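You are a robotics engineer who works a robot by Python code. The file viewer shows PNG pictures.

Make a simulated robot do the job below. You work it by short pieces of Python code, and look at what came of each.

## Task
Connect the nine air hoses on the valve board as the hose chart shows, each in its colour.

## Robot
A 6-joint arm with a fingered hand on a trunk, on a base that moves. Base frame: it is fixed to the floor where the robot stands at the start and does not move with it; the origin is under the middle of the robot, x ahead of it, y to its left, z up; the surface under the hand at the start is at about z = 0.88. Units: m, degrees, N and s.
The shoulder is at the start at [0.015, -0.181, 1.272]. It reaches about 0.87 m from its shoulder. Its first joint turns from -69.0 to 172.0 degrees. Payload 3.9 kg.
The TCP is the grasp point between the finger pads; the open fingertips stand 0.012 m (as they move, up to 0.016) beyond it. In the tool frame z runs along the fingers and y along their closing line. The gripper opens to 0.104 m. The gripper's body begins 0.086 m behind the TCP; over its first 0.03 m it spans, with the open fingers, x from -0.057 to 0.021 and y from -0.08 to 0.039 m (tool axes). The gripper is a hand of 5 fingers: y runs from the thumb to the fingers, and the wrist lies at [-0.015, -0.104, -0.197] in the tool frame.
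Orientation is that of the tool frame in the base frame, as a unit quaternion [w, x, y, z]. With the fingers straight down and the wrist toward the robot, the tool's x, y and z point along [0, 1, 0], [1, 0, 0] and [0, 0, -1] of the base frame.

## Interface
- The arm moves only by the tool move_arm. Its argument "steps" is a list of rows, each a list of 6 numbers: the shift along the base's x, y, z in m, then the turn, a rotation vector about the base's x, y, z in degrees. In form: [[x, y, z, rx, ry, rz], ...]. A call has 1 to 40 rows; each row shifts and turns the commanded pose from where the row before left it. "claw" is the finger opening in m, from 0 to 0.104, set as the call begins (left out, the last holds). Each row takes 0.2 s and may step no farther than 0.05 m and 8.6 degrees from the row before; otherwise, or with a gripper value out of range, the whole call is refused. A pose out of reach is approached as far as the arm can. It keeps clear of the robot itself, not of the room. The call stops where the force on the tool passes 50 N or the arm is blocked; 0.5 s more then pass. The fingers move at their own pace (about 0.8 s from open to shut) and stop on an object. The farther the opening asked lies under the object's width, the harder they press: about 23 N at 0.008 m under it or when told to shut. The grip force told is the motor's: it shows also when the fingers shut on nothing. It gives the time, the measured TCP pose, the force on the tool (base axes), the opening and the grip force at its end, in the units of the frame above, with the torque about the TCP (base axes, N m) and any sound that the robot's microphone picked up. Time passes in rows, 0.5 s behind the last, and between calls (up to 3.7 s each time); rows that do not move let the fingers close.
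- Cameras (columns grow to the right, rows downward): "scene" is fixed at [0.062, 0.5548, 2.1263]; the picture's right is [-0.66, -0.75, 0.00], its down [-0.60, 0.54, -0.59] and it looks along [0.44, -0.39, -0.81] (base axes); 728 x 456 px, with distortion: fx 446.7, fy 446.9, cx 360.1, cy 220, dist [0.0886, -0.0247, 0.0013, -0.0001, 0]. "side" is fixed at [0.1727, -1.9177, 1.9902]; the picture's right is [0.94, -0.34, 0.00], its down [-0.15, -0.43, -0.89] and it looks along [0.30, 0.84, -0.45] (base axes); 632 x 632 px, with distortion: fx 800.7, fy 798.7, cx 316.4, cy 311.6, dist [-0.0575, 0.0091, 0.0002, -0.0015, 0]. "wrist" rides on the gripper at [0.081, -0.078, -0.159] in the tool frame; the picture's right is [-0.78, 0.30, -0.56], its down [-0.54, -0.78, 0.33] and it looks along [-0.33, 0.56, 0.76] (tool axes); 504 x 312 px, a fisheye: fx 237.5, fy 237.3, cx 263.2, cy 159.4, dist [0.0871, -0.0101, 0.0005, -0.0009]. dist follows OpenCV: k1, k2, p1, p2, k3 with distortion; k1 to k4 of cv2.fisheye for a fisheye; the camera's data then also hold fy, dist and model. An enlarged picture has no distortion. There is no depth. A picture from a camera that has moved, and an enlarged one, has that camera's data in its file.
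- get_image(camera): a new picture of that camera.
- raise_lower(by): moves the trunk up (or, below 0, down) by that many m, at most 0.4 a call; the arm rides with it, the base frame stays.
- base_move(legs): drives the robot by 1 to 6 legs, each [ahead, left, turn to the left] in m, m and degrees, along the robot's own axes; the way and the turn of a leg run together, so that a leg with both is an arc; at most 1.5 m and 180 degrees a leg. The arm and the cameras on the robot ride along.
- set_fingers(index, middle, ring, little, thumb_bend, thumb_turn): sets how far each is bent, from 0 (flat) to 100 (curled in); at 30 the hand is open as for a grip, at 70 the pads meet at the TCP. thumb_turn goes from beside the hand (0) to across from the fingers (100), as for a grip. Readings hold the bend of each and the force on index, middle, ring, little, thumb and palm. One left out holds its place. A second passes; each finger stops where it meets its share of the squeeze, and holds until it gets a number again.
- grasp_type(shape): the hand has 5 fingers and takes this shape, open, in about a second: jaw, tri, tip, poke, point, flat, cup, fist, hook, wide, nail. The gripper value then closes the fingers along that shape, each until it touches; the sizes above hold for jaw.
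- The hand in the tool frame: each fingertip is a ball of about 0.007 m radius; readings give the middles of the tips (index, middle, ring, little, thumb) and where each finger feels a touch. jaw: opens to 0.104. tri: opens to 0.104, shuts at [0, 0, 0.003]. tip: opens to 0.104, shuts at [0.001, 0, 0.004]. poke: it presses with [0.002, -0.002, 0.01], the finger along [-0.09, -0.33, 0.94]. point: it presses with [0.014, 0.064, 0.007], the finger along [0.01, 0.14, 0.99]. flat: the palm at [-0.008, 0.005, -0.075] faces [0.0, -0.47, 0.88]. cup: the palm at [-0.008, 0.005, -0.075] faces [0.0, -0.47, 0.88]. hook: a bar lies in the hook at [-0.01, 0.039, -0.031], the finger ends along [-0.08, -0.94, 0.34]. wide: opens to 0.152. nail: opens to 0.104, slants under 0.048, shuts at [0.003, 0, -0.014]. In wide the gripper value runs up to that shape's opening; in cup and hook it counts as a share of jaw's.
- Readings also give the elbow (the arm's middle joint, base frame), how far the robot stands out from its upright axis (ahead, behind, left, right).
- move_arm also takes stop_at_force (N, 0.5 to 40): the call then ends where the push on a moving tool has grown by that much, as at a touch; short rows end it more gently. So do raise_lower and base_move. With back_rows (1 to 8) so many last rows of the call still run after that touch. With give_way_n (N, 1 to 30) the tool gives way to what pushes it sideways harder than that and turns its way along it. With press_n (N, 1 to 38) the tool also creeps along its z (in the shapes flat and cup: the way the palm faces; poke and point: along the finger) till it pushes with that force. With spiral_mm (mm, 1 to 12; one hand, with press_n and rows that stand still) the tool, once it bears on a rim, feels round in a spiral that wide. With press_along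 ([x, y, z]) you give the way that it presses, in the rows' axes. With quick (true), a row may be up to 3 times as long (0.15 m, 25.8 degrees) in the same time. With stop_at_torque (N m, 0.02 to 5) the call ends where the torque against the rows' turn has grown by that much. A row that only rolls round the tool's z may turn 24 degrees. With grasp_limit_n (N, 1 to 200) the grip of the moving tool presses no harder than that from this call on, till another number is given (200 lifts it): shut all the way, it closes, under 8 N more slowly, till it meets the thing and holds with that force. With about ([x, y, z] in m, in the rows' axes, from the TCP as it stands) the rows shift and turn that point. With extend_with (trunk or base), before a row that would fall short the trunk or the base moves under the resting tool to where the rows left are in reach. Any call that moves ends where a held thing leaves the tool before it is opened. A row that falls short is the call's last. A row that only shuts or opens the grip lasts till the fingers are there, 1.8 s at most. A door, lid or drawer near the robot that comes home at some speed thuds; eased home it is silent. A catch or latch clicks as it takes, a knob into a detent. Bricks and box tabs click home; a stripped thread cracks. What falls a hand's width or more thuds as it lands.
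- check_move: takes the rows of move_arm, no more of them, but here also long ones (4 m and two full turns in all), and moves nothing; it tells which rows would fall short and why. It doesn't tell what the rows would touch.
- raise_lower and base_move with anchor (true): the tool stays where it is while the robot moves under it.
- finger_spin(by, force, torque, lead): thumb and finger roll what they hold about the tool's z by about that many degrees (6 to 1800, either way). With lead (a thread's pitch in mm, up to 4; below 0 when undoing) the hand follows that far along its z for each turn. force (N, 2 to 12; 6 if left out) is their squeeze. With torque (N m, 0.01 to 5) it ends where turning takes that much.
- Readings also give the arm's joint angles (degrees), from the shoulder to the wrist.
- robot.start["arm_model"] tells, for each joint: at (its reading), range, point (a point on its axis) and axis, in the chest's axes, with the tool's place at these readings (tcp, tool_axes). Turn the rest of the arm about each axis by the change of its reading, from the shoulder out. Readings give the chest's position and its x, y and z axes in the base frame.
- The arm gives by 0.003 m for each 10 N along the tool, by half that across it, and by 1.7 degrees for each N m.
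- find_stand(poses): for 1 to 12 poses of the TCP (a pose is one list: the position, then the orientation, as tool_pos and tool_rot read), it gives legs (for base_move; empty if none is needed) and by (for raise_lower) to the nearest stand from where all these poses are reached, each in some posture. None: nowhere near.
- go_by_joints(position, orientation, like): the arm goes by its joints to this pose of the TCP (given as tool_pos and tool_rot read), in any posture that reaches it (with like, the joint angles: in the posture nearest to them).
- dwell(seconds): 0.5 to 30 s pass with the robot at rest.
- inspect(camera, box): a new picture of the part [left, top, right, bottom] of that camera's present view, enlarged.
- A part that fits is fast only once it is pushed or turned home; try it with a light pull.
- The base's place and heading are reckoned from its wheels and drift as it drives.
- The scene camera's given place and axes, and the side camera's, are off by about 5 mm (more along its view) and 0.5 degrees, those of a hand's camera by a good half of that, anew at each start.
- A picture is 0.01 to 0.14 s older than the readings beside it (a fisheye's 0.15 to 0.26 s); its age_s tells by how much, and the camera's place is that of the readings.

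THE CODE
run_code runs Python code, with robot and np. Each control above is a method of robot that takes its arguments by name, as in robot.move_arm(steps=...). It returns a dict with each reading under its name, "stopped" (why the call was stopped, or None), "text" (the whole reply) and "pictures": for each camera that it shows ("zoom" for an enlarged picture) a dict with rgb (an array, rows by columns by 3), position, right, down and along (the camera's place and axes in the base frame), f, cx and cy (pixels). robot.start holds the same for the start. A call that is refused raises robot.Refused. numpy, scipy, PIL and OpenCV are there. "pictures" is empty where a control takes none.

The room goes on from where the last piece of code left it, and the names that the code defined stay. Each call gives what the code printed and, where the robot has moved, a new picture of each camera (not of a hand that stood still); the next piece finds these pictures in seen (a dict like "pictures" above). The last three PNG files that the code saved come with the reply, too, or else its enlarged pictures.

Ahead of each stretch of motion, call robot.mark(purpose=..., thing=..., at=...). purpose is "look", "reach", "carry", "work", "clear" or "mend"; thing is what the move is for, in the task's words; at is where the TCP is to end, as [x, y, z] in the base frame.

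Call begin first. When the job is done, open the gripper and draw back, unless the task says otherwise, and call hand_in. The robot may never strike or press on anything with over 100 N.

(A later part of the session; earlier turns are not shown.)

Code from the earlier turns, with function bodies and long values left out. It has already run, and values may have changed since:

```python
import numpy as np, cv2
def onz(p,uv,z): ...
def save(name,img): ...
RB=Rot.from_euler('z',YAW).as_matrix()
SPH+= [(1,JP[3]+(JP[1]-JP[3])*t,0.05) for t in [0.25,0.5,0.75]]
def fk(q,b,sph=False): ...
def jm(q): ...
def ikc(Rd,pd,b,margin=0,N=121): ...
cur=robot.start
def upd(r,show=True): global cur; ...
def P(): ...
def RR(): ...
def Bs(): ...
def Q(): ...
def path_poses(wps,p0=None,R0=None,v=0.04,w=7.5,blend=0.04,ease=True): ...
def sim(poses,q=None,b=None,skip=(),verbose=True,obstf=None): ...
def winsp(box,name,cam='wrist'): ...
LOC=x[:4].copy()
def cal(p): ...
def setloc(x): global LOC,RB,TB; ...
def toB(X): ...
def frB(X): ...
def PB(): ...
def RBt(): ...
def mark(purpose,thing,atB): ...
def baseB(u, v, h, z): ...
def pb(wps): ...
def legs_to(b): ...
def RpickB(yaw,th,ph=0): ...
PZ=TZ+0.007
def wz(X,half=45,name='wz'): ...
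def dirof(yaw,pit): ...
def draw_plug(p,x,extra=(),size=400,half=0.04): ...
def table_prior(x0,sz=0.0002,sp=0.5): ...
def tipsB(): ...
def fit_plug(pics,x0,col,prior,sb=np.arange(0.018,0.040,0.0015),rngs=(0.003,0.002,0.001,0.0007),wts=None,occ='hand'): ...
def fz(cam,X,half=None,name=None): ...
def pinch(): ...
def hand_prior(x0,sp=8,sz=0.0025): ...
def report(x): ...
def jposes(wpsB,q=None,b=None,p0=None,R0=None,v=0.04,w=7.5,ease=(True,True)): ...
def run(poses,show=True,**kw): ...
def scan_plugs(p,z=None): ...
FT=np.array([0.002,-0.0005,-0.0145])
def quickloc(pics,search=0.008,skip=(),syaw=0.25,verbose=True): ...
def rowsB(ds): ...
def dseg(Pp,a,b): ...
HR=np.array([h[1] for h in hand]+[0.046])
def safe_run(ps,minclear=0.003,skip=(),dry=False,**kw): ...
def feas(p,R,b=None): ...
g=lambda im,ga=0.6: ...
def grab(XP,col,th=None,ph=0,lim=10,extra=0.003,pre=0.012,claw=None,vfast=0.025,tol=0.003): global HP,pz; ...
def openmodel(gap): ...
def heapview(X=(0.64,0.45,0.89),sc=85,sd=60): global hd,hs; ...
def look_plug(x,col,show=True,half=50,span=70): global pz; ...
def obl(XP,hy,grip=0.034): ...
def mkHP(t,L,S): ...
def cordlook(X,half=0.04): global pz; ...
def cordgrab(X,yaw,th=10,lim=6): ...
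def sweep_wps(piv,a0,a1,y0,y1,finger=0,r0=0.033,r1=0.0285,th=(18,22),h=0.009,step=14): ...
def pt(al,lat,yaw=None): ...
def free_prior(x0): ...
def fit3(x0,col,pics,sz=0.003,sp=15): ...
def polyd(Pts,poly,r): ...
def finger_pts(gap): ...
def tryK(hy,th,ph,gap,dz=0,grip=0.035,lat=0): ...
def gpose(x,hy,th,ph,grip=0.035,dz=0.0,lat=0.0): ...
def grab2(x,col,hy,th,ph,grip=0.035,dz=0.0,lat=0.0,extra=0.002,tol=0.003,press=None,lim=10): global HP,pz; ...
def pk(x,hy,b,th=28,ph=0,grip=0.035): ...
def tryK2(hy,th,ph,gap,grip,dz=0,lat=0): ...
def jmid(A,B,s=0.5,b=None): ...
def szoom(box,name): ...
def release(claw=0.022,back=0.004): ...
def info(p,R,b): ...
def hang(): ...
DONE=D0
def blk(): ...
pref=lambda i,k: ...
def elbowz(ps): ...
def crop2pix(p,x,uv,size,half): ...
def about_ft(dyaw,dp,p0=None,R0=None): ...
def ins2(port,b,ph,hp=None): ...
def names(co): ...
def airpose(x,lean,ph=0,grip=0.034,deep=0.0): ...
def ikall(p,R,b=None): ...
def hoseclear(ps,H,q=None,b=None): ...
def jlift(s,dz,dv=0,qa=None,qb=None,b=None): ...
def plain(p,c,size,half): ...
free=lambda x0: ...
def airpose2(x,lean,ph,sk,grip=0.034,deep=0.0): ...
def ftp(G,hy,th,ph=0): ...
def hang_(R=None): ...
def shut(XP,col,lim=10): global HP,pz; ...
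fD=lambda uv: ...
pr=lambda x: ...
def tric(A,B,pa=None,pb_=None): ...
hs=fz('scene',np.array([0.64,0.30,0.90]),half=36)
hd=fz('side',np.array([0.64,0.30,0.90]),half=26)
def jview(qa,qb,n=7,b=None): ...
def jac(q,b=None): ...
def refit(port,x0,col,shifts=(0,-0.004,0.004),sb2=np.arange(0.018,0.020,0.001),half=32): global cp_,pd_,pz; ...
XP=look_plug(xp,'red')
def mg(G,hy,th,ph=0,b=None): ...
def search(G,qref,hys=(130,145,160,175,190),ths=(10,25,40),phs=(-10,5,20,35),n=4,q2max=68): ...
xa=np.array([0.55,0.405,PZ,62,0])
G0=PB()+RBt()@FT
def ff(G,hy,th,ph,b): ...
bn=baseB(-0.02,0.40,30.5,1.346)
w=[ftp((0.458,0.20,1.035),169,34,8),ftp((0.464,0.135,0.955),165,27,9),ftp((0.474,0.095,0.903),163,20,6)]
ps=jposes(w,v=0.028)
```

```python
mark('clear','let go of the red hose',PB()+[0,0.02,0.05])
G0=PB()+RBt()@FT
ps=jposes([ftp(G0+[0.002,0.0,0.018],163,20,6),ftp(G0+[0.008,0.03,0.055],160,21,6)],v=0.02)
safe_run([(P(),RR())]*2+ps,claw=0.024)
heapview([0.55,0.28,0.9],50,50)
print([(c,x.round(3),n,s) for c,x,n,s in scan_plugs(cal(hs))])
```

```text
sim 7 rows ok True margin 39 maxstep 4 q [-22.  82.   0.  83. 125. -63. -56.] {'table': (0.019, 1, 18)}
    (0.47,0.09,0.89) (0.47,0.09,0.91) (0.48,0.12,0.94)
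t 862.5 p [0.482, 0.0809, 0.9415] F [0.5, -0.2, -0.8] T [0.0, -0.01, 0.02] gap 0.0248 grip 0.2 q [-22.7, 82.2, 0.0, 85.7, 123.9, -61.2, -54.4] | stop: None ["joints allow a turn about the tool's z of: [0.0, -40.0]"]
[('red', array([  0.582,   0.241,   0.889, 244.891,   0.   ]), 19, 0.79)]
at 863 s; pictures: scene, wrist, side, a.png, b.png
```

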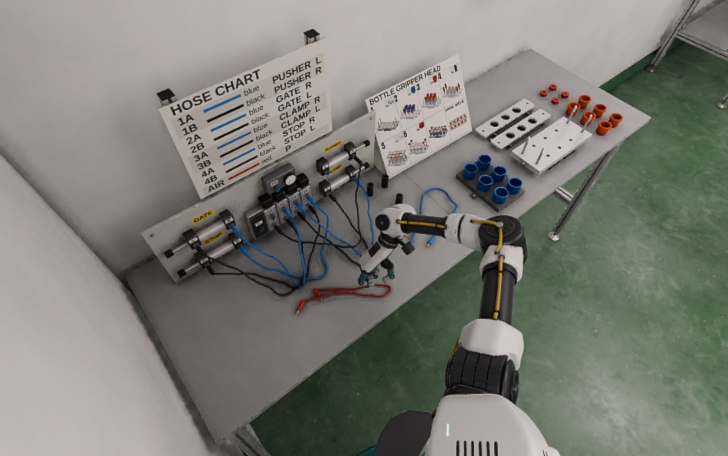

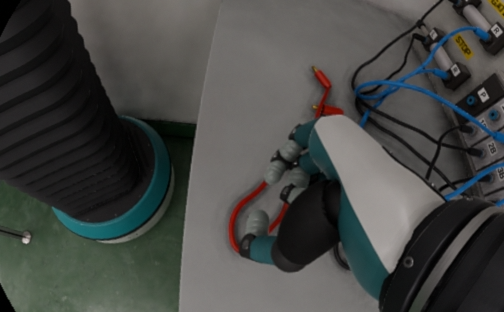

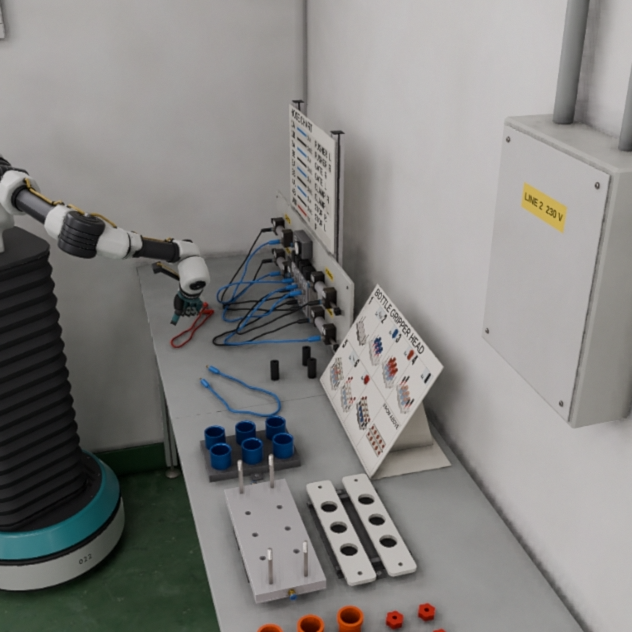

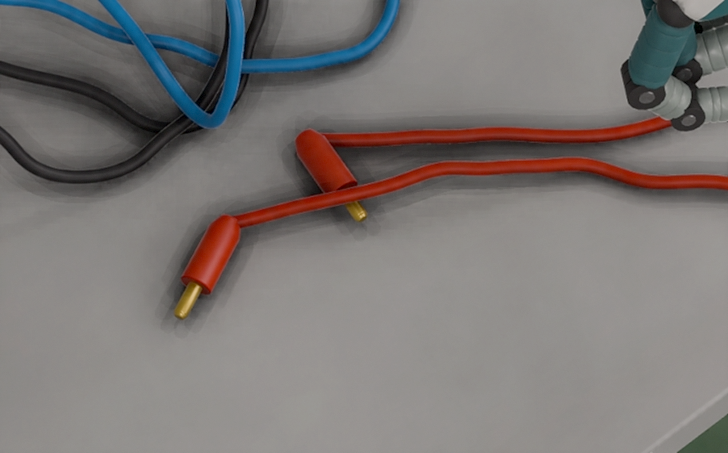

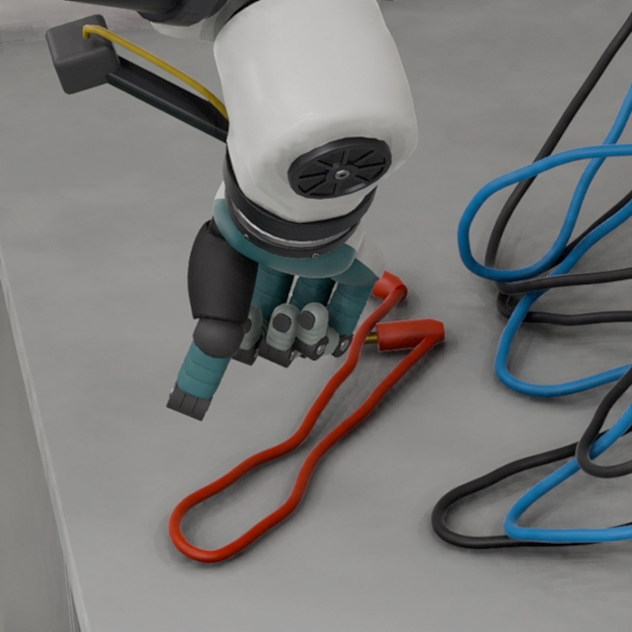

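```python
cs=cal(hs)
def plug_from(p,uvt,uvr,col):
    Xt=onz(p,uvt,PZ); Xr=onz(p,uvr,PZ); yaw=np.degrees(np.arctan2(*(Xt-Xr)[1::-1])); x0=np.r_[Xt,yaw,0]
    x,n=fit_plug([p],x0,col,table_prior(x0),occ=None); return x
xRa=plug_from(cs,(180,318),(228,217),'red'); xRb=plug_from(cs,(364,220),(305,133),'red'); print(xRa,xRb)
RbSeg=[xRb[:3],xRb[:3]-0.05*dirof(xRb[3],0)]
cordA=np.array([onz(cs,uv,z) for uv,z in [((238,221),0.889),((290,207),0.893),((345,195),0.899),((420,172),0.89)]]); print(cordA.round(3))
for hy in (100,110,120,130):
    for th in (24,28):
        p_,R_=gpose(xRa,hy,th,0,0.035); W=openmodel(0.022)@R_.T+p_
        print(hy,th,round(1000*(dseg(W,*RbSeg)-HR-0.007).min()),round(1000*min((dseg(W,cordA[i],cordA[i+1])-HR-0.003).min() for i in range(3))),pk(xRa,hy,Bs(),th))
p_,R_=gpose(xRa,115,28,0,0.035); jview(Q(),feas(p_+[0,0,0.024],R_))
```

```text
[  0.571   0.359   0.889 118.594   0.02 ] [  0.56    0.275   0.889 175.419   0.006]
[[0.591 0.316 0.889]
 [0.581 0.297 0.893]
 [0.569 0.277 0.899]
 [0.562 0.244 0.89 ]]
100 24 -4 1 (52, 104, 92)
100 28 -7 1 (53, 110, 91)
110 24 -1 3 (55, 116, 89)
110 28 -4 2 (57, 122, 87)
120 24 3 5 (58, 123, 84)
120 28 1 4 (58, 128, 81)
130 24 10 6 (52, 126, 78)
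130 28 9 5 (50, 129, 74)
0.0 [0.475 0.13  0.953] [160.3  21.2   6.9] 289 40
0.17 [0.486 0.144 0.933] [152.9  21.    7.6] 267 48
0.33 [0.501 0.167 0.916] [145.4  21.1   7.3] 243 53
0.5 [0.519 0.198 0.903] [137.8  21.6   6.3] 218 57
0.67 [0.541 0.236 0.898] [130.1  22.7   4.6] 191 56
0.83 [0.564 0.28  0.901] [122.5  24.8   2.4] 163 56
1.0 [0.588 0.329 0.913] [115.  28.  -0.] 135 55
at 863 s; pictures: none, as the robot has not moved
```

```python
cd=cal(hd)
Cap=tric([(105,0),(150,55),(185,103),(205,121),(222,117),(233,80),(237,30)],[(600,180),(575,225),(545,265),(515,275),(485,268),(463,240),(470,205),(510,175),(570,155),(630,152)]); print(Cap.round(3))
Kk=tric([(80,177),(130,167),(165,137),(197,112),(220,75)],[(560,130),(520,200),(495,250),(495,280),(515,290),(560,283),(620,275)]); print(Kk.round(3))
SL=np.array([onz(cs,uv,0.885) for uv in [(100,107),(150,125),(195,128),(235,102),(252,50)]]); print(SL.round(3))
def hc(W,H,r=0.003): return round(1000*min((dseg(W,H[i,:3],H[i+1,:3])-HR-r).min() for i in range(len(H)-1)))
for hy in (105,112,120,128):
    for th in (20,24,28):
        p_,R_=gpose(xRa,hy,th,0,0.035); W=openmodel(0.022)@R_.T+p_
        print(hy,th,'Rb',hc(W,np.array(RbSeg),0.007),'cord',hc(W,cordA),'C',hc(W,Cap),'K',hc(W,Kk),'SL',hc(W,SL))
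```

```text
[[0.691 0.311 0.931 0.   ]
 [0.671 0.306 0.905 0.   ]
 [0.646 0.305 0.898 0.   ]
 [0.627 0.306 0.912 0.   ]
 [0.625 0.3   0.915 0.002]
 [0.624 0.291 0.935 0.   ]
 [0.632 0.282 0.955 0.   ]]
[[0.649 0.357 0.888 0.   ]
 [0.645 0.336 0.879 0.   ]
 [0.644 0.318 0.886 0.   ]
 [0.641 0.303 0.894 0.   ]
 [0.648 0.286 0.898 0.   ]]
[[0.673 0.332 0.885]
 [0.653 0.32  0.885]
 [0.64  0.306 0.885]
 [0.64  0.285 0.885]
 [0.656 0.266 0.885]]
105 20 Rb 1 cord 3 C -9 K 7 SL 11
105 24 Rb -3 cord 2 C -13 K 6 SL 9
105 28 Rb -6 cord 2 C -15 K 5 SL 7
112 20 Rb 2 cord 4 C -8 K 4 SL 9
112 24 Rb -1 cord 3 C -12 K 3 SL 7
112 28 Rb -3 cord 3 C -17 K 2 SL 4
120 20 Rb 6 cord 5 C -7 K 2 SL 8
120 24 Rb 3 cord 5 C -7 K 0 SL 5
120 28 Rb 1 cord 4 C -10 K -1 SL 1
128 20 Rb 11 cord 7 C -8 K -1 SL 7
128 24 Rb 9 cord 6 C -4 K -5 SL 3
128 28 Rb 7 cord 6 C -8 K -7 SL 0
at 863 s; pictures: none, as the robot has not moved
```

```python
ph_,Rh_=gpose(xRa,122,24,0,0.035)
w=[ftp((0.52,0.225,0.95),140,22,4),(ph_+[-0.012,0.0,0.036],Rh_),(ph_+[-0.003,0,0.024],Rh_)]
ps=jposes(w,v=0.035); mark('reach','red hose end',ph_); safe_run(ps+ps[-1:],claw=0.022)
XP=look_plug(xRa,'red'); print(XP)
```

```text
Traceback (most recent call last):
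  File "code533", line 3, in <module>
    ps=jposes(w,v=0.035); mark('reach','red hose end',ph_); safe_run(ps+ps[-1:],claw=0.022)
                                                            ~~~~~~~~^^^^^^^^^^^^^^^^^^^^^^^
  File "code80", line 4, in safe_run
    ok,mj,wo,qe,dm=sim(ps,skip=skip); showpath(ps); txt=robot.check_move(steps=to_rows(ps)[:40])['text'].split('\n')[0]
                   ~~~^^^^^^^^^^^^^^
  File "code18", line 46, in sim
    mj=min(mj,jm(q)); C=fk(q,b,True)[2]
                        ~~^^^^^^^^^^
  File "code11", line 35, in fk
    for l in set(SL): C[SL==l]=SC[SL==l]@F[l][0].T+F[l][1]
             ~~~^^^^
TypeError: unhashable type: 'numpy.ndarray'
at 863 s; pictures: none, as the robot has not moved
```

```python
SL=np.array([s[0] for s in SPH]); print(SL.shape)
import dis,types,builtins
def gl(code):
    o={i.argval for i in dis.get_instructions(code) if i.opname=='LOAD_GLOBAL'}
    for c in code.co_consts:
        if isinstance(c,types.CodeType): o|=gl(c)
    return o
used={}
for k,f_ in list(globals().items()):
    if isinstance(f_,types.FunctionType) and f_.__code__.co_filename.startswith('code'):
        for n_ in gl(f_.__code__):
            v=globals().get(n_)
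            if n_ in globals() and not isinstance(v,(types.FunctionType,types.ModuleType,type)): used.setdefault(n_,[]).append(k)
print({k:v[:3] for k,v in used.items()})
print(toB(fk(Q(),Bs())[1]),PB())
```

```text
(47,)
{'robot': ['insp', 'go', 'snap'], 'Z': ['insp', 'winsp', 'resid'], 'JP': ['fk_all', 'ik', 'ikc'], 'q0': ['fk_all', 'ikc'], 'JA': ['fk_all', 'ik'], 'y': ['pt'], 'c': ['pt'], 'da': ['toolpt'], 'Rt': ['toolpt'], 'TB': ['toB', 'frB'], 'RB': ['toB', 'frB', 'Rins'], 'CH0': ['chest_of'], 'RC0': ['chest_of'], 'pt0': ['fk', 'ik', 'ikc'], 'Rt0': ['fk', 'ik', 'ikc'], 'SC': ['fk'], 'SL': ['fk'], 'DONE': ['obst', 'measure'], 'TARGET': ['obst'], 'CARD': ['obst', '_ob'], 'PORT': ['obst', 'resid', 'find_port'], 'SPACERS': ['obst', '_ob'], 'TZ': ['obst', '_ob', 'kp'], 'SR': ['best_post', 'clear', 'sim'], 'act': ['best_post', 'ik', 'jm'], 'JR': ['best_post', 'ik', 'ik_all'], 'HR': ['handcl', 'cl', 'hand_clear'], 'HC': ['handcl', 'hand_clear', 'openmodel'], 'a2': ['ikc'], 'a7': ['ikc'], 'a4': ['ikc'], 'a6': ['ikc'], 'W5': ['ikc'], 'a1': ['ikc'], 'a5': ['ikc'], 'SH': ['ikc'], 'CL': ['cl'], 'LOG': ['upd'], 'cur': ['P', 'RR', 'Bs'], 'VIEWS': ['snap'], 'wobs': ['resid'], 'obs': ['resid'], 'DD': ['cal', 'bundle'], 'LOC0': ['cal', 'bundle'], 'DW': ['cal', 'bundle', 'quickloc'], 'DS': ['cal', 'bundle'], 'LOC': ['cal', 'setloc', 'baseB'], 'NH': ['best_for', 'colclear', 'elbowz'], 'PZ': ['plug_from', 'scan_plugs', 'cord_pose'], 'OBS': ['add_obs', 'bundle'], 'GL': ['bundle', 'relocalize'], 'TH': ['pick_pose', 'Rhold'], 'GRIP': ['pick_pose'], 'S0': ['seen_w', 'fz'], 'CAMR': ['seen_w', 'tool_exact'], 'CAMp': ['seen_w', 'camfw'], 'HP': ['held', 'ins_pose', 'carry'], 'pd_': ['measure', 'views', 'refit'], 'pz': ['measure', 'views', 'shut'], 'ps_': ['measure'], 'FT': ['grab', 'cord_pose',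 'insq'], 'PHI': ['insq', 'carry', 'insinfo'], 'ti': ['kp'], 'ti38': ['ip'], 'x0': ['pr'], 'rr': ['pr'], 'RING': ['find_port1'], 'DISC': ['find_port1'], 'D0': ['hc_scan'], 'ims': ['twoviews'], 'pd4': ['twoviews'], 'hd': ['heapview'], 'hs': ['heapview'], 'tiw': ['arc2', 'sweep_wps'], 'ttw': ['sweep_wps'], 'K2': ['tryK', 'tryK2'], 'Rc': ['tryK', 'tryK2'], 'Cc': ['tryK'], 'K1': ['tryK'], 'r0': ['tryK2'], 'Kc': ['tryK2'], 'r1': ['tryK2'], 'HPn': ['ins2'], 'cD': ['fD'], 'x2': ['fD'], 'cs': ['tric'], 'cd': ['tric'], 'b': ['f_'], 'cp_': ['refit']}
[0.471 0.13  0.939] [0.479 0.125 0.943]
at 863 s; pictures: none, as the robot has not moved
```

```python
ps=jposes(w,v=0.035); mark('reach','red hose end',ph_)
if safe_run(ps+ps[-1:],claw=0.022):
    XP=look_plug(xRa,'red'); print(XP)
```

```text
sim 10 rows ok True margin 43 maxstep 11 q [  8.  38.   0.  88.  62. -59.  -0.] {'table': (0.028, 8, 15)}
    (0.48,0.14,0.94) (0.52,0.23,0.93) (0.56,0.30,0.91) (0.58,0.33,0.90)
t 865.7 p [0.6032, 0.2798, 0.8969] F [-0.2, 0.3, 1.7] T [-0.03, -0.09, -0.04] gap 0.0218 grip 0.1 q [7.8, 37.0, 0.0, 88.2, 60.7, -59.6, 0.6] | stop: None ["joints allow a turn about the tool's z of: [140.0, -60.0]"]
plug [  0.575   0.355   0.889 117.965   0.044] [45] moved [ 3.4 -4.1 -0. ] -0.6 True
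[  0.575   0.355   0.889 117.965   0.044]
at 866 s; pictures: scene, wrist, side, o1.png
```

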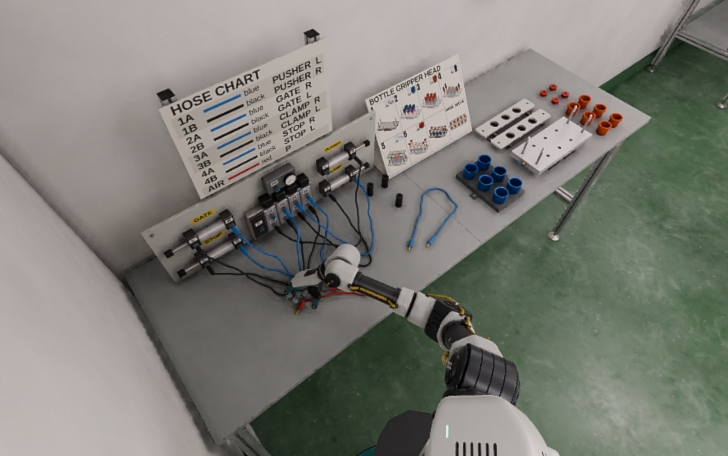

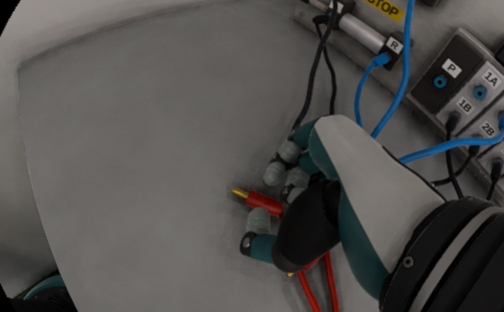

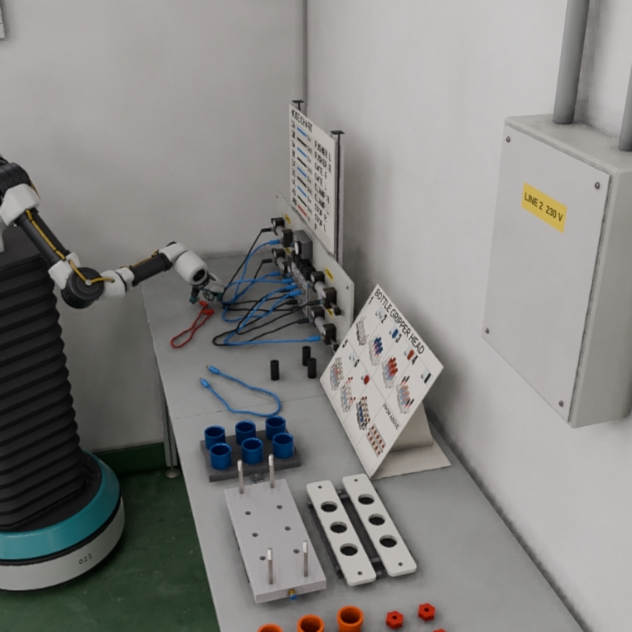

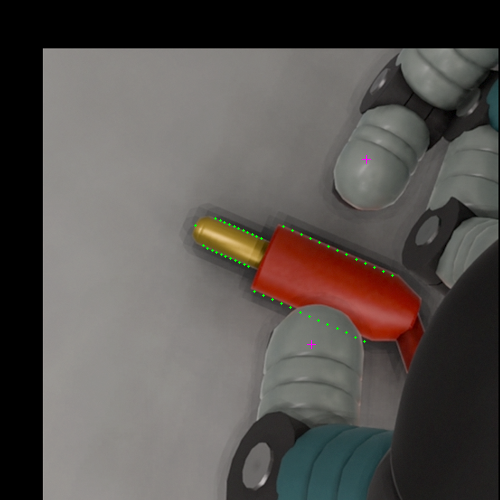

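```python
d1=fz('side',np.array([0.61,0.30,0.91]),half=30); s1=fz('scene',np.array([0.61,0.31,0.9]),half=30)
save('a.png',g(s1['rgb'],0.7)); save('b.png',g(d1['rgb'],0.7)); print([l for l in cur['text'].split('\n') if 'touch' in l or 'finger f' in l])
```

```text
['finger forces: [0.0, 0.0, 0.1, 0.0, 0.0, 0.0]']
at 866 s; pictures: a.png, b.png
```

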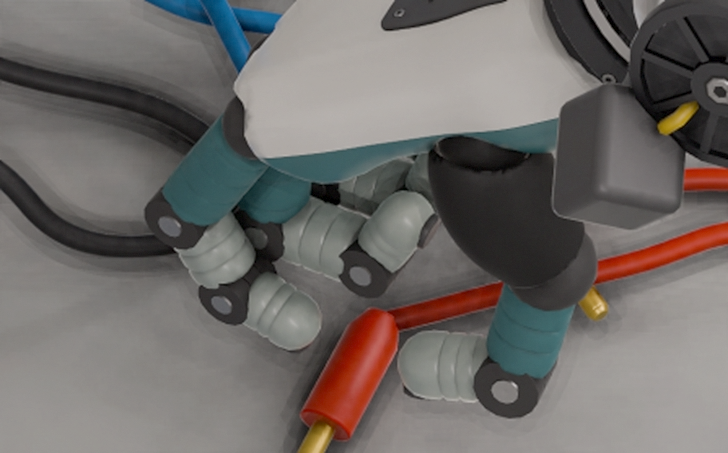

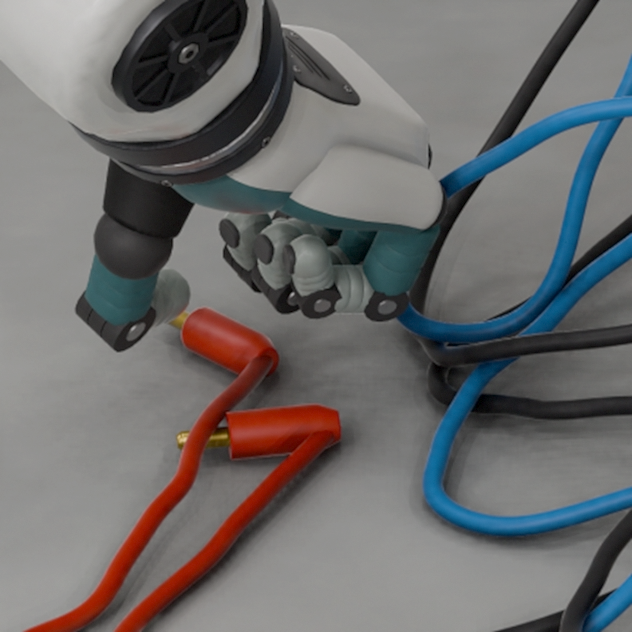

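```python
p_,R_=gpose(XP,118,4,0,0.035); print(ikall(p_,R_))
ps=jposes([(p_+[0,0,0.022],R_)],v=0.02,w=7); safe_run(ps+ps[-1:],skip=('table',))
XP=look_plug(XP,'red'); print(XP)
```

```text
[([7, 28, 0, 91, 29, -60, 4], 51, 89)]
  sim 5 rows ok True margin 49 maxstep 11 q [  7.  29.   0.  95.  30. -63.   6.] {}
    (0.59,0.33,0.89) (0.59,0.32,0.90)
t 867.3 p [0.6094, 0.2691, 0.895] F [0.0, -0.2, 0.1] T [0.0, -0.01, -0.01] gap 0.0218 grip 0.1 q [7.0, 28.3, 0.0, 95.1, 28.9, -64.7, 6.2] | stop: None ["joints allow a turn about the tool's z of: [150.0, -90.0]"]
plug [  0.58    0.346   0.889 113.656   0.003] [7] moved [ 5.2 -9.5  0. ] -4.3 True
[  0.58    0.346   0.889 113.656   0.003]
at 867 s; pictures: scene, wrist, side, o1.png
```

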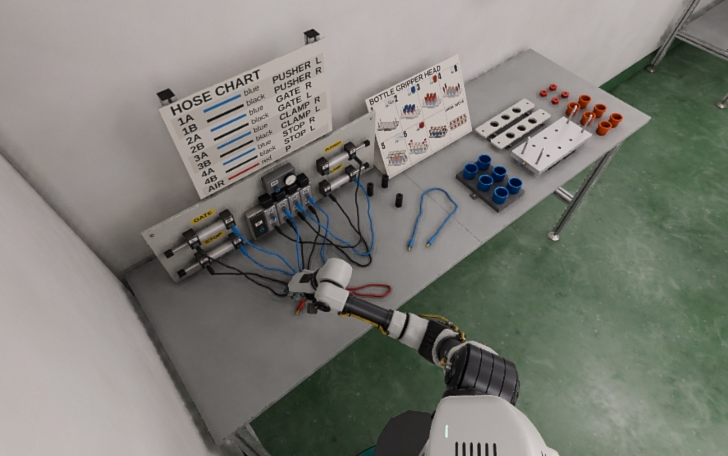

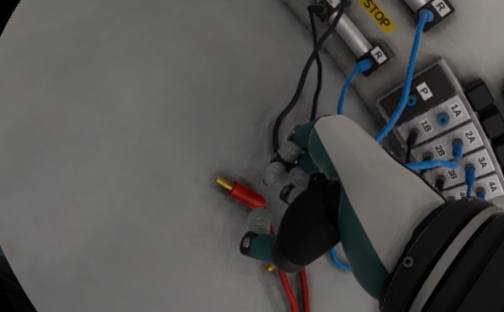

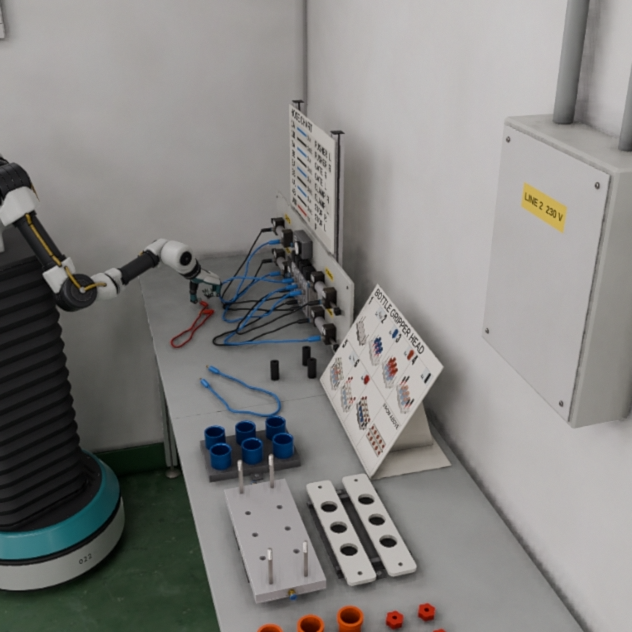

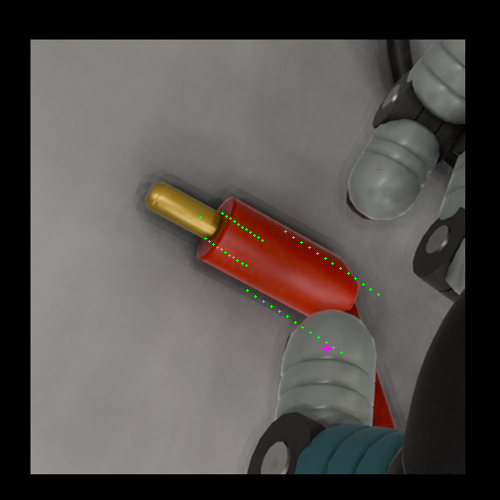

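```python
x0=np.array([0.575,0.355,PZ,118,0]); pz=wz(x0[:3]-0.02*dirof(118,0),half=50)
XP,n=fit_plug([cal(pz)],x0,'red',table_prior(x0),rngs=(0.003,0.002,0.001,0.0007)); print(XP,n)
save('o1.png',draw_plug(cal(pz),XP,size=500,half=0.04))
```

```text
[  0.574   0.355   0.889 118.521   0.162] [55]
at 867 s; pictures: o1.png
```

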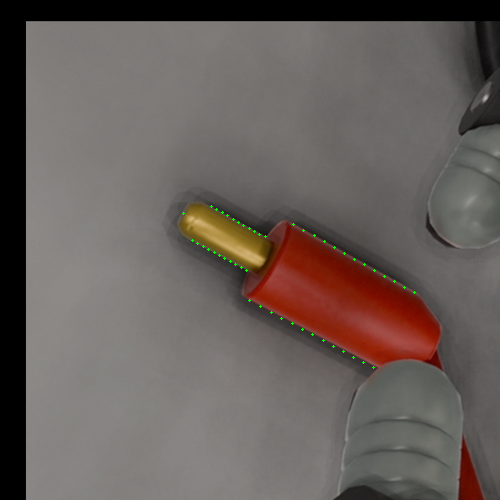

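```python
grab(obl(XP,118,0.034),'red',th=4,extra=0.004)
print([l for l in cur['text'].split('\n') if 'touch' in l],PB())
```

```text
t 869.4 p [0.6105, 0.2727, 0.8734] F [-0.4, 0.1, 1.3] T [-0.03, -0.09, 0.02] gap 0.0218 grip 0.1 q [7.0, 25.9, 0.0, 91.7, 26.9, -61.2, 4.2] | stop: stopped in row 5: the force on the tool changed by as much as was asked; the commanded pose now lies on the row's line, as far along as the tool got ["joints allow a turn about the tool's z of: [150.0, -90.0]", "stopped in row 5: the force on the tool changed by as much as was asked; the commanded pose now lies on the row's line, as far along as the tool got"]
  down: err [-0.1  1.5  0.4] tips z [0.89 0.89] []
t 872.0 p [0.6108, 0.2731, 0.8723] F [-1.2, 1.6, 3.4] T [0.02, -0.04, 0.0] gap 0.0087 grip 10.3 q [7.1, 25.9, 0.0, 91.3, 27.2, -60.8, 4.0] | stop: None ['mean force: [-0.79, 0.83, 3.64]', 'touch: [[0.0038, 0.0071, -0.0137], -, -, -, [0.003, -0.0068, -0.0154]]', "joints allow a turn about the tool's z of: [140.0, -90.0]"]
  closed [array([0.596, 0.333, 0.888]), None, None, None, array([0.584, 0.325, 0.889])] [12.2, 0.0, 0.0, 0.0, 9.5, 0.0] [0.887 0.89 ]
in hand: tip [ 0.036 -0.006 -0.013] lean 3.7 skew -2.2 grip@32.7 mm, axis beyond contacts -0.5 mm, lateral -4.4
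['touch: [[0.0038, 0.0071, -0.0137], -, -, -, [0.003, -0.0068, -0.0154]]'] [0.591 0.327 0.874]
at 872 s; pictures: scene, wrist, side, o1.png
```

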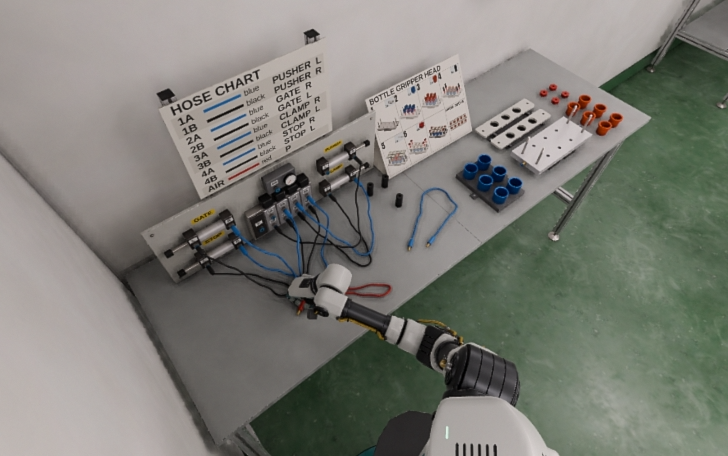

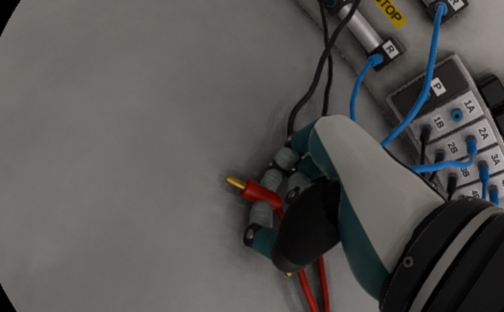

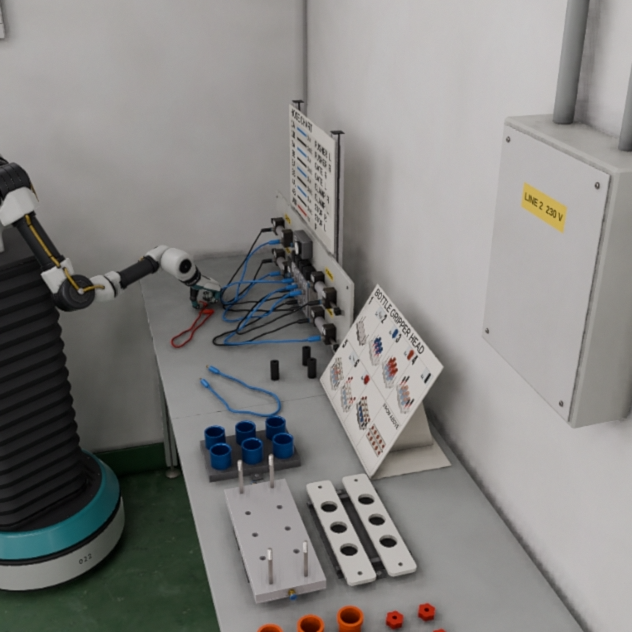

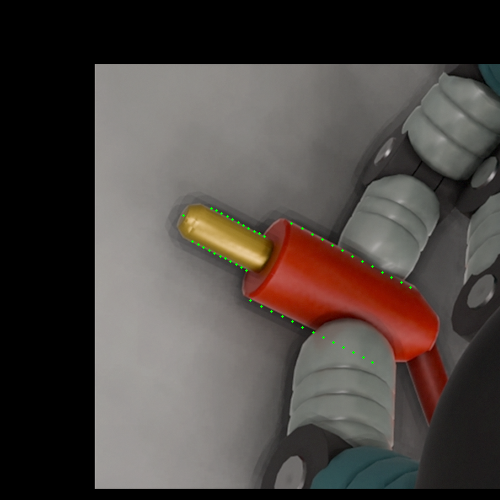

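```python
c_t=pinch(); G0=PB()+RBt()@c_t; print(c_t,G0)
def ptp(G,hy,th,ph=0,c=None):
    R=RpickB(hy,th,ph); return np.array(G)-R@(c_t if c is None else c),R
Gd=np.array([0.556,0.375,G0[2]])
w=[ptp(G0+[-0.005,0.006,0.003],117,4),ptp(Gd+[0.006,-0.008,0.003],108,6),ptp(Gd,106,7)]
mark('carry','red hose end to port P',w[-1][0])
a=path_poses(pb(w),v=0.022,w=6,blend=0.01)
if safe_run(a,skip=('table',)):
    ps=path_poses(pb([ptp(Gd,106,15),ptp(Gd,106,23),ptp(Gd,106,31)]),w=5,ease=False)
    sim(ps,skip=('table',)); run(ps+ps[-1:],press_n=3.5,press_along=[0,0,-1])
print([l for l in cur['text'].split('\n') if 'touch' in l],cur['finger forces'],PB()+RBt()@c_t,hang_())
G1=PB()+RBt()@pinch(); x0=np.r_[G1[:2]+0.033*dirof(107,0)[:2],PZ,107,0]
pz=wz(x0[:3]-0.02*dirof(107,0),half=50); cs=cal(fz('scene',x0[:3],half=25)); cd=cal(fz('side',x0[:3],half=25))
xp,n=fit_plug([cal(pz)],x0,'red',hand_prior(x0,6),rngs=(0.003,0.002,0.001)); report(xp); print(xp,n)
save('o1.png',np.hstack([draw_plug(p_,xp,size=420,half=0.04) for p_ in (cal(pz),cs,cd)]))
```

```text
[ 0.003  0.    -0.015] [0.59  0.329 0.888]
  sim 4 rows ok True margin 39 maxstep 6 q [  5.  16.   0.  97.  12. -64.  20.] {}
    (0.59,0.33,0.88) (0.56,0.37,0.87)
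t 873.2 p [0.5792, 0.3223, 0.8721] F [-0.1, -1.3, 2.9] T [-0.02, -0.02, 0.0] gap 0.0086 grip 9.8 q [4.7, 15.1, 0.0, 96.9, 10.0, -64.0, 19.8] | stop: None ['touch: [[0.0044, 0.0071, -0.0136], -, -, -, [0.003, -0.0068, -0.0151]]', "joints allow a turn about the tool's z of: [150.0, -130.0]"]
  sim 5 rows ok True margin 42 maxstep 7 q [  1.  29.   0.  95.  45. -50.  22.] {}
t 874.6 p [0.5788, 0.3278, 0.8746] F [0.4, -1.7, 2.6] T [0.01, -0.03, -0.02] gap 0.0086 grip 9.8 q [1.0, 27.7, 0.0, 94.9, 44.6, -51.2, 21.9] | stop: None ['touch: [[0.0032, 0.0061, -0.0151], -, -, -, [0.0024, -0.0067, -0.0161]]', "joints allow a turn about the tool's z of: [150.0, -80.0]"]
['touch: [[0.0032, 0.0061, -0.0151], -, -, -, [0.0024, -0.0067, -0.0161]]'] [9.8, 0.0, 0.0, 0.1, 9.6, 0.0] [0.556 0.374 0.89 ] [106.2  31.3   0.1]
in hand: tip [0.03  0.001 0.003] lean 26.4 skew 3.4 grip@32.9 mm, axis beyond contacts 4.0 mm, lateral -0.5
[  0.549   0.405   0.89  102.707   4.815] [40]
at 875 s; pictures: scene, wrist, side, o1.png
```

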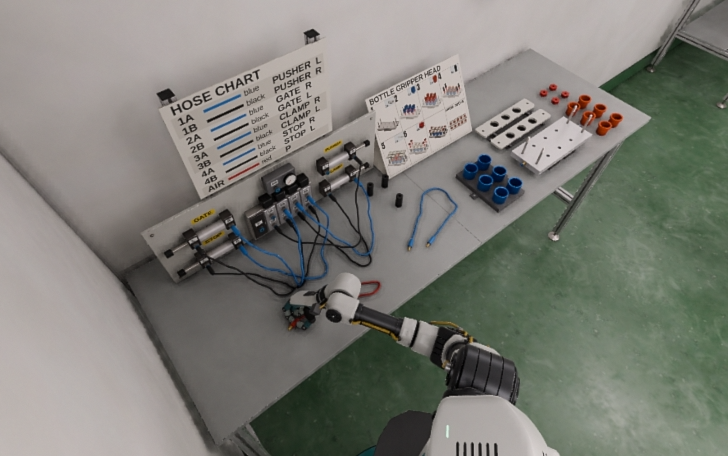

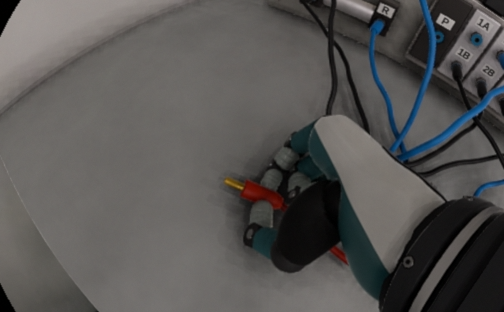

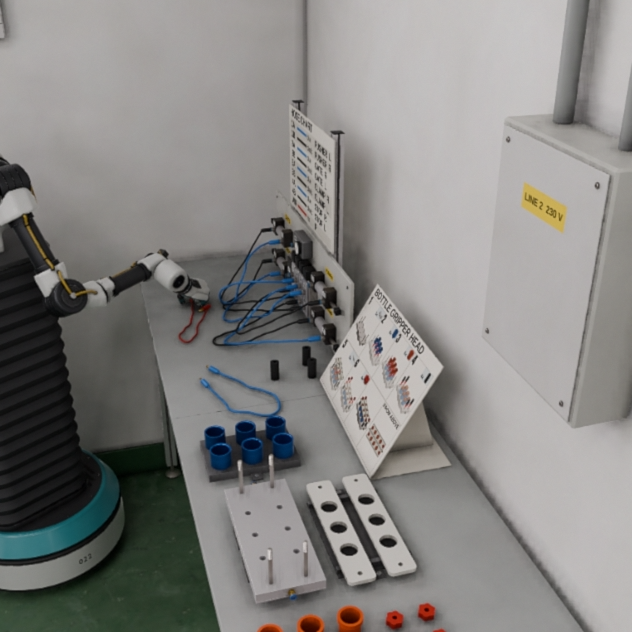

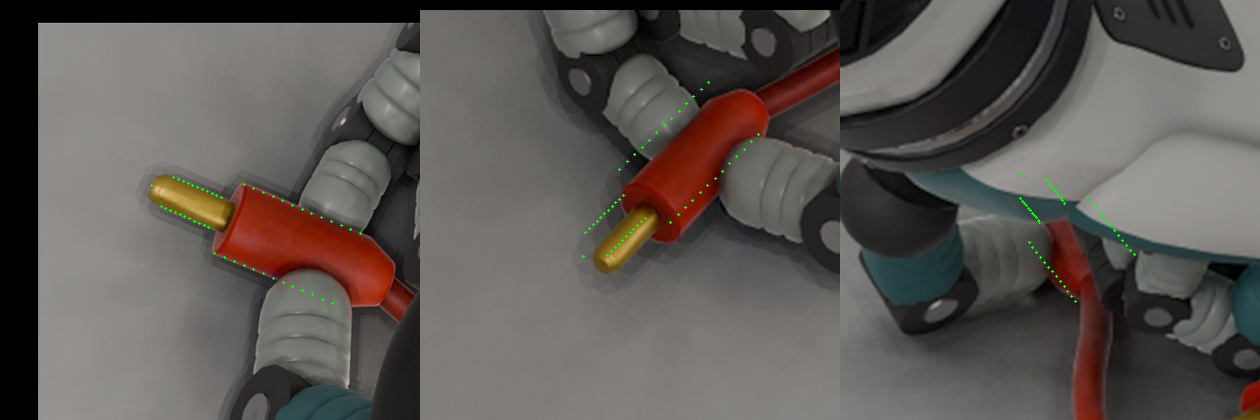

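```python
pl=winsp([380,0,504,110],'loc'); quickloc([pl],search=0.012,skip=DONE)
pz=wz(x0[:3]-0.02*dirof(107,0),half=35); cw=cal(pz)
G1=PB()+RBt()@pinch(); 
for p0_ in (5,15,22):
    x0=np.r_[G1+0.033*dirof(105,p0_),105,p0_]
    xp,n=fit_plug([cw,cs],x0,'red',lambda x:np.r_[(x[:3]-x0[:3])/0.006,(x[3:]-x0[3:])/15],rngs=(0.003,0.002,0.001)); print(xp.round(3),n); report(xp)
save('o1.png',np.hstack([draw_plug(p_,xp,size=600,half=0.03) for p_ in (cw,cs)]))
```

```text
loc shift [-3.1  7.6  6.8] 0.05 [('P', np.float64(0.8)), ('1A', np.float64(1.2))]
[  0.544   0.412   0.9   107.287  13.95 ] [40, 0]
in hand: tip [ 0.032 -0.    -0.   ] lean 17.3 skew -1.1 grip@32.0 mm, axis beyond contacts 5.9 mm, lateral 0.5
[  0.543   0.411   0.902 111.129  21.253] [40, 0]
in hand: tip [ 0.032 -0.002 -0.003] lean 9.9 skew -4.6 grip@31.1 mm, axis beyond contacts 7.2 mm, lateral 1.1
[  0.542   0.411   0.904 113.161  24.636] [35, 0]
in hand: tip [ 0.033 -0.003 -0.005] lean 6.5 skew -6.4 grip@31.7 mm, axis beyond contacts 7.2 mm, lateral 1.1
at 875 s; pictures: o1.png
```

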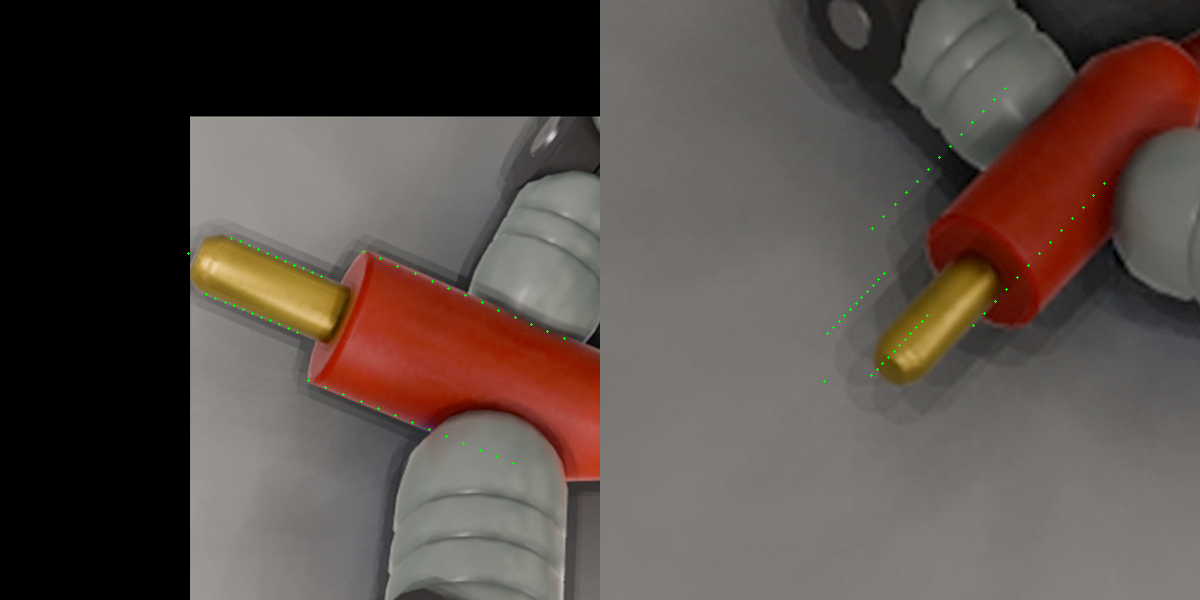

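```python
L_=LOC.copy(); L_[0]+=-0.0003; L_[1]+=-0.0035; L_[3]-=0.0068; setloc(L_); print(LOC,PB()+RBt()@pinch())
G1=PB()+RBt()@c_t
ps=path_poses(pb([ptp([G1[0],G1[1],PZ-0.001],106,28)]),w=3,v=0.004,ease=False)
mark('mend','red hose end, lean in the pinch',G1)
run(ps+ps[-1:]*2,claw=0.0135)
x0=np.r_[G1[:2]+0.032*dirof(107,0)[:2],PZ,107,0]; pz=wz(x0[:3]-0.02*dirof(107,0),half=50)
XP,n=fit_plug([cal(pz)],x0,'red',table_prior(x0),rngs=(0.003,0.002,0.001,0.0007)); print(XP,n,tipsB()[[0,4]].round(4),(XP[:3]-PB()-RBt()@FT)@dirof(XP[3],0))
save('o1.png',draw_plug(cal(pz),XP,size=500,half=0.04))
```

```text
[0.002 0.008 4.802 0.001] [0.553 0.377 0.891]
t 875.7 p [0.5796, 0.3275, 0.8732] F [0.2, 0.9, 6.7] T [-0.05, -0.01, 0.05] gap 0.0138 grip 0.0 q [1.5, 26.1, 0.0, 95.3, 39.5, -53.0, 22.4] | stop: None ['mean force: [0.06, 0.28, 7.04]', 'touch: [[0.0001, 0.0128, -0.0109], -, -, -, [0.0001, -0.0137, -0.0107]]', "joints allow a turn about the tool's z of: [150.0, -90.0]"]
[  0.543   0.41    0.889 101.677   0.055] [48] [[0.564 0.382 0.89 ]
 [0.539 0.373 0.891]] 0.033811593434689355
at 876 s; pictures: scene, wrist, side, o1.png
```

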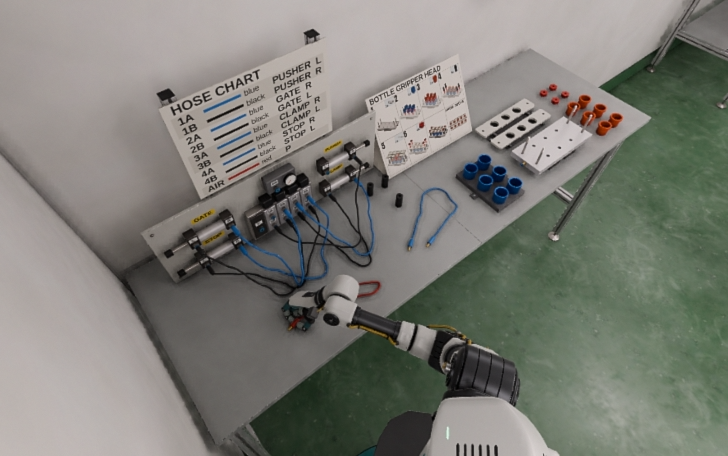

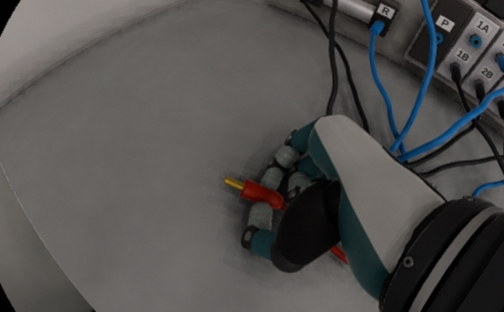

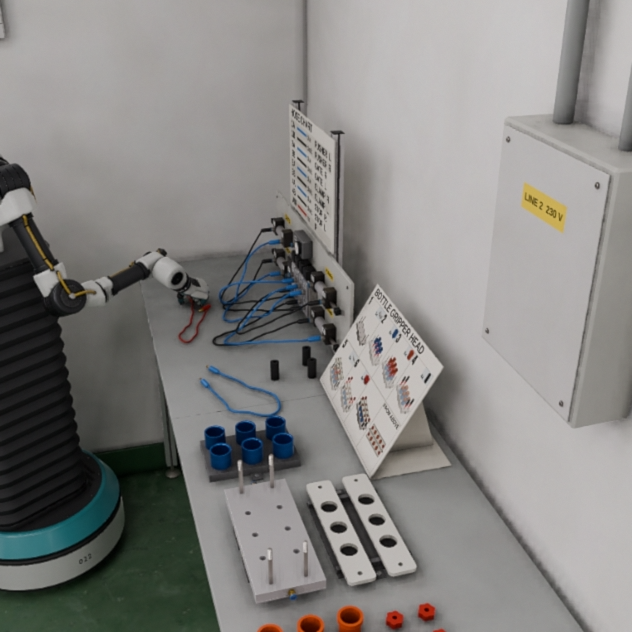

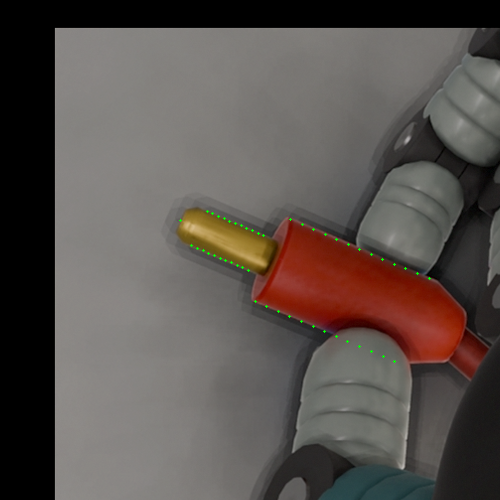

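```python
upd(robot.move_arm(steps=rowsB([[0,0,0.001],[0,0,0],[0,0,0]]),claw=0.0175))
x0=XP.copy(); pz=wz(x0[:3]-0.02*dirof(107,0),half=50); cs=cal(fz('scene',x0[:3],half=25))
XP,n=fit_plug([cal(pz)],x0,'red',table_prior(x0),rngs=(0.003,0.002,0.001,0.0007)); print(XP,n,tipsB()[[0,4]].round(4),(XP[:3]-PB()-RBt()@FT)@dirof(XP[3],0))
save('o1.png',np.hstack([draw_plug(p_,XP,size=500,half=0.04) for p_ in (cal(pz),cs)]))
```

```text
t 876.8 p [0.579, 0.3267, 0.8734] F [1.3, -0.5, 4.3] T [-0.01, -0.01, 0.02] gap 0.018 grip 7.4 q [1.5, 26.1, 0.0, 95.5, 39.4, -53.2, 22.5] | stop: None ['mean force: [-0.05, -0.25, 5.86]', 'touch: [[-0.0014, 0.0172, -0.0099], -, -, -, [-0.0012, -0.0196, -0.0085]]', "joints allow a turn about the tool's z of: [150.0, -90.0]"]
[  0.538   0.411   0.889 109.399   0.151] [40] [[0.566 0.382 0.889]
 [0.536 0.372 0.89 ]] 0.03739967580798938
at 877 s; pictures: scene, wrist, side, o1.png
```

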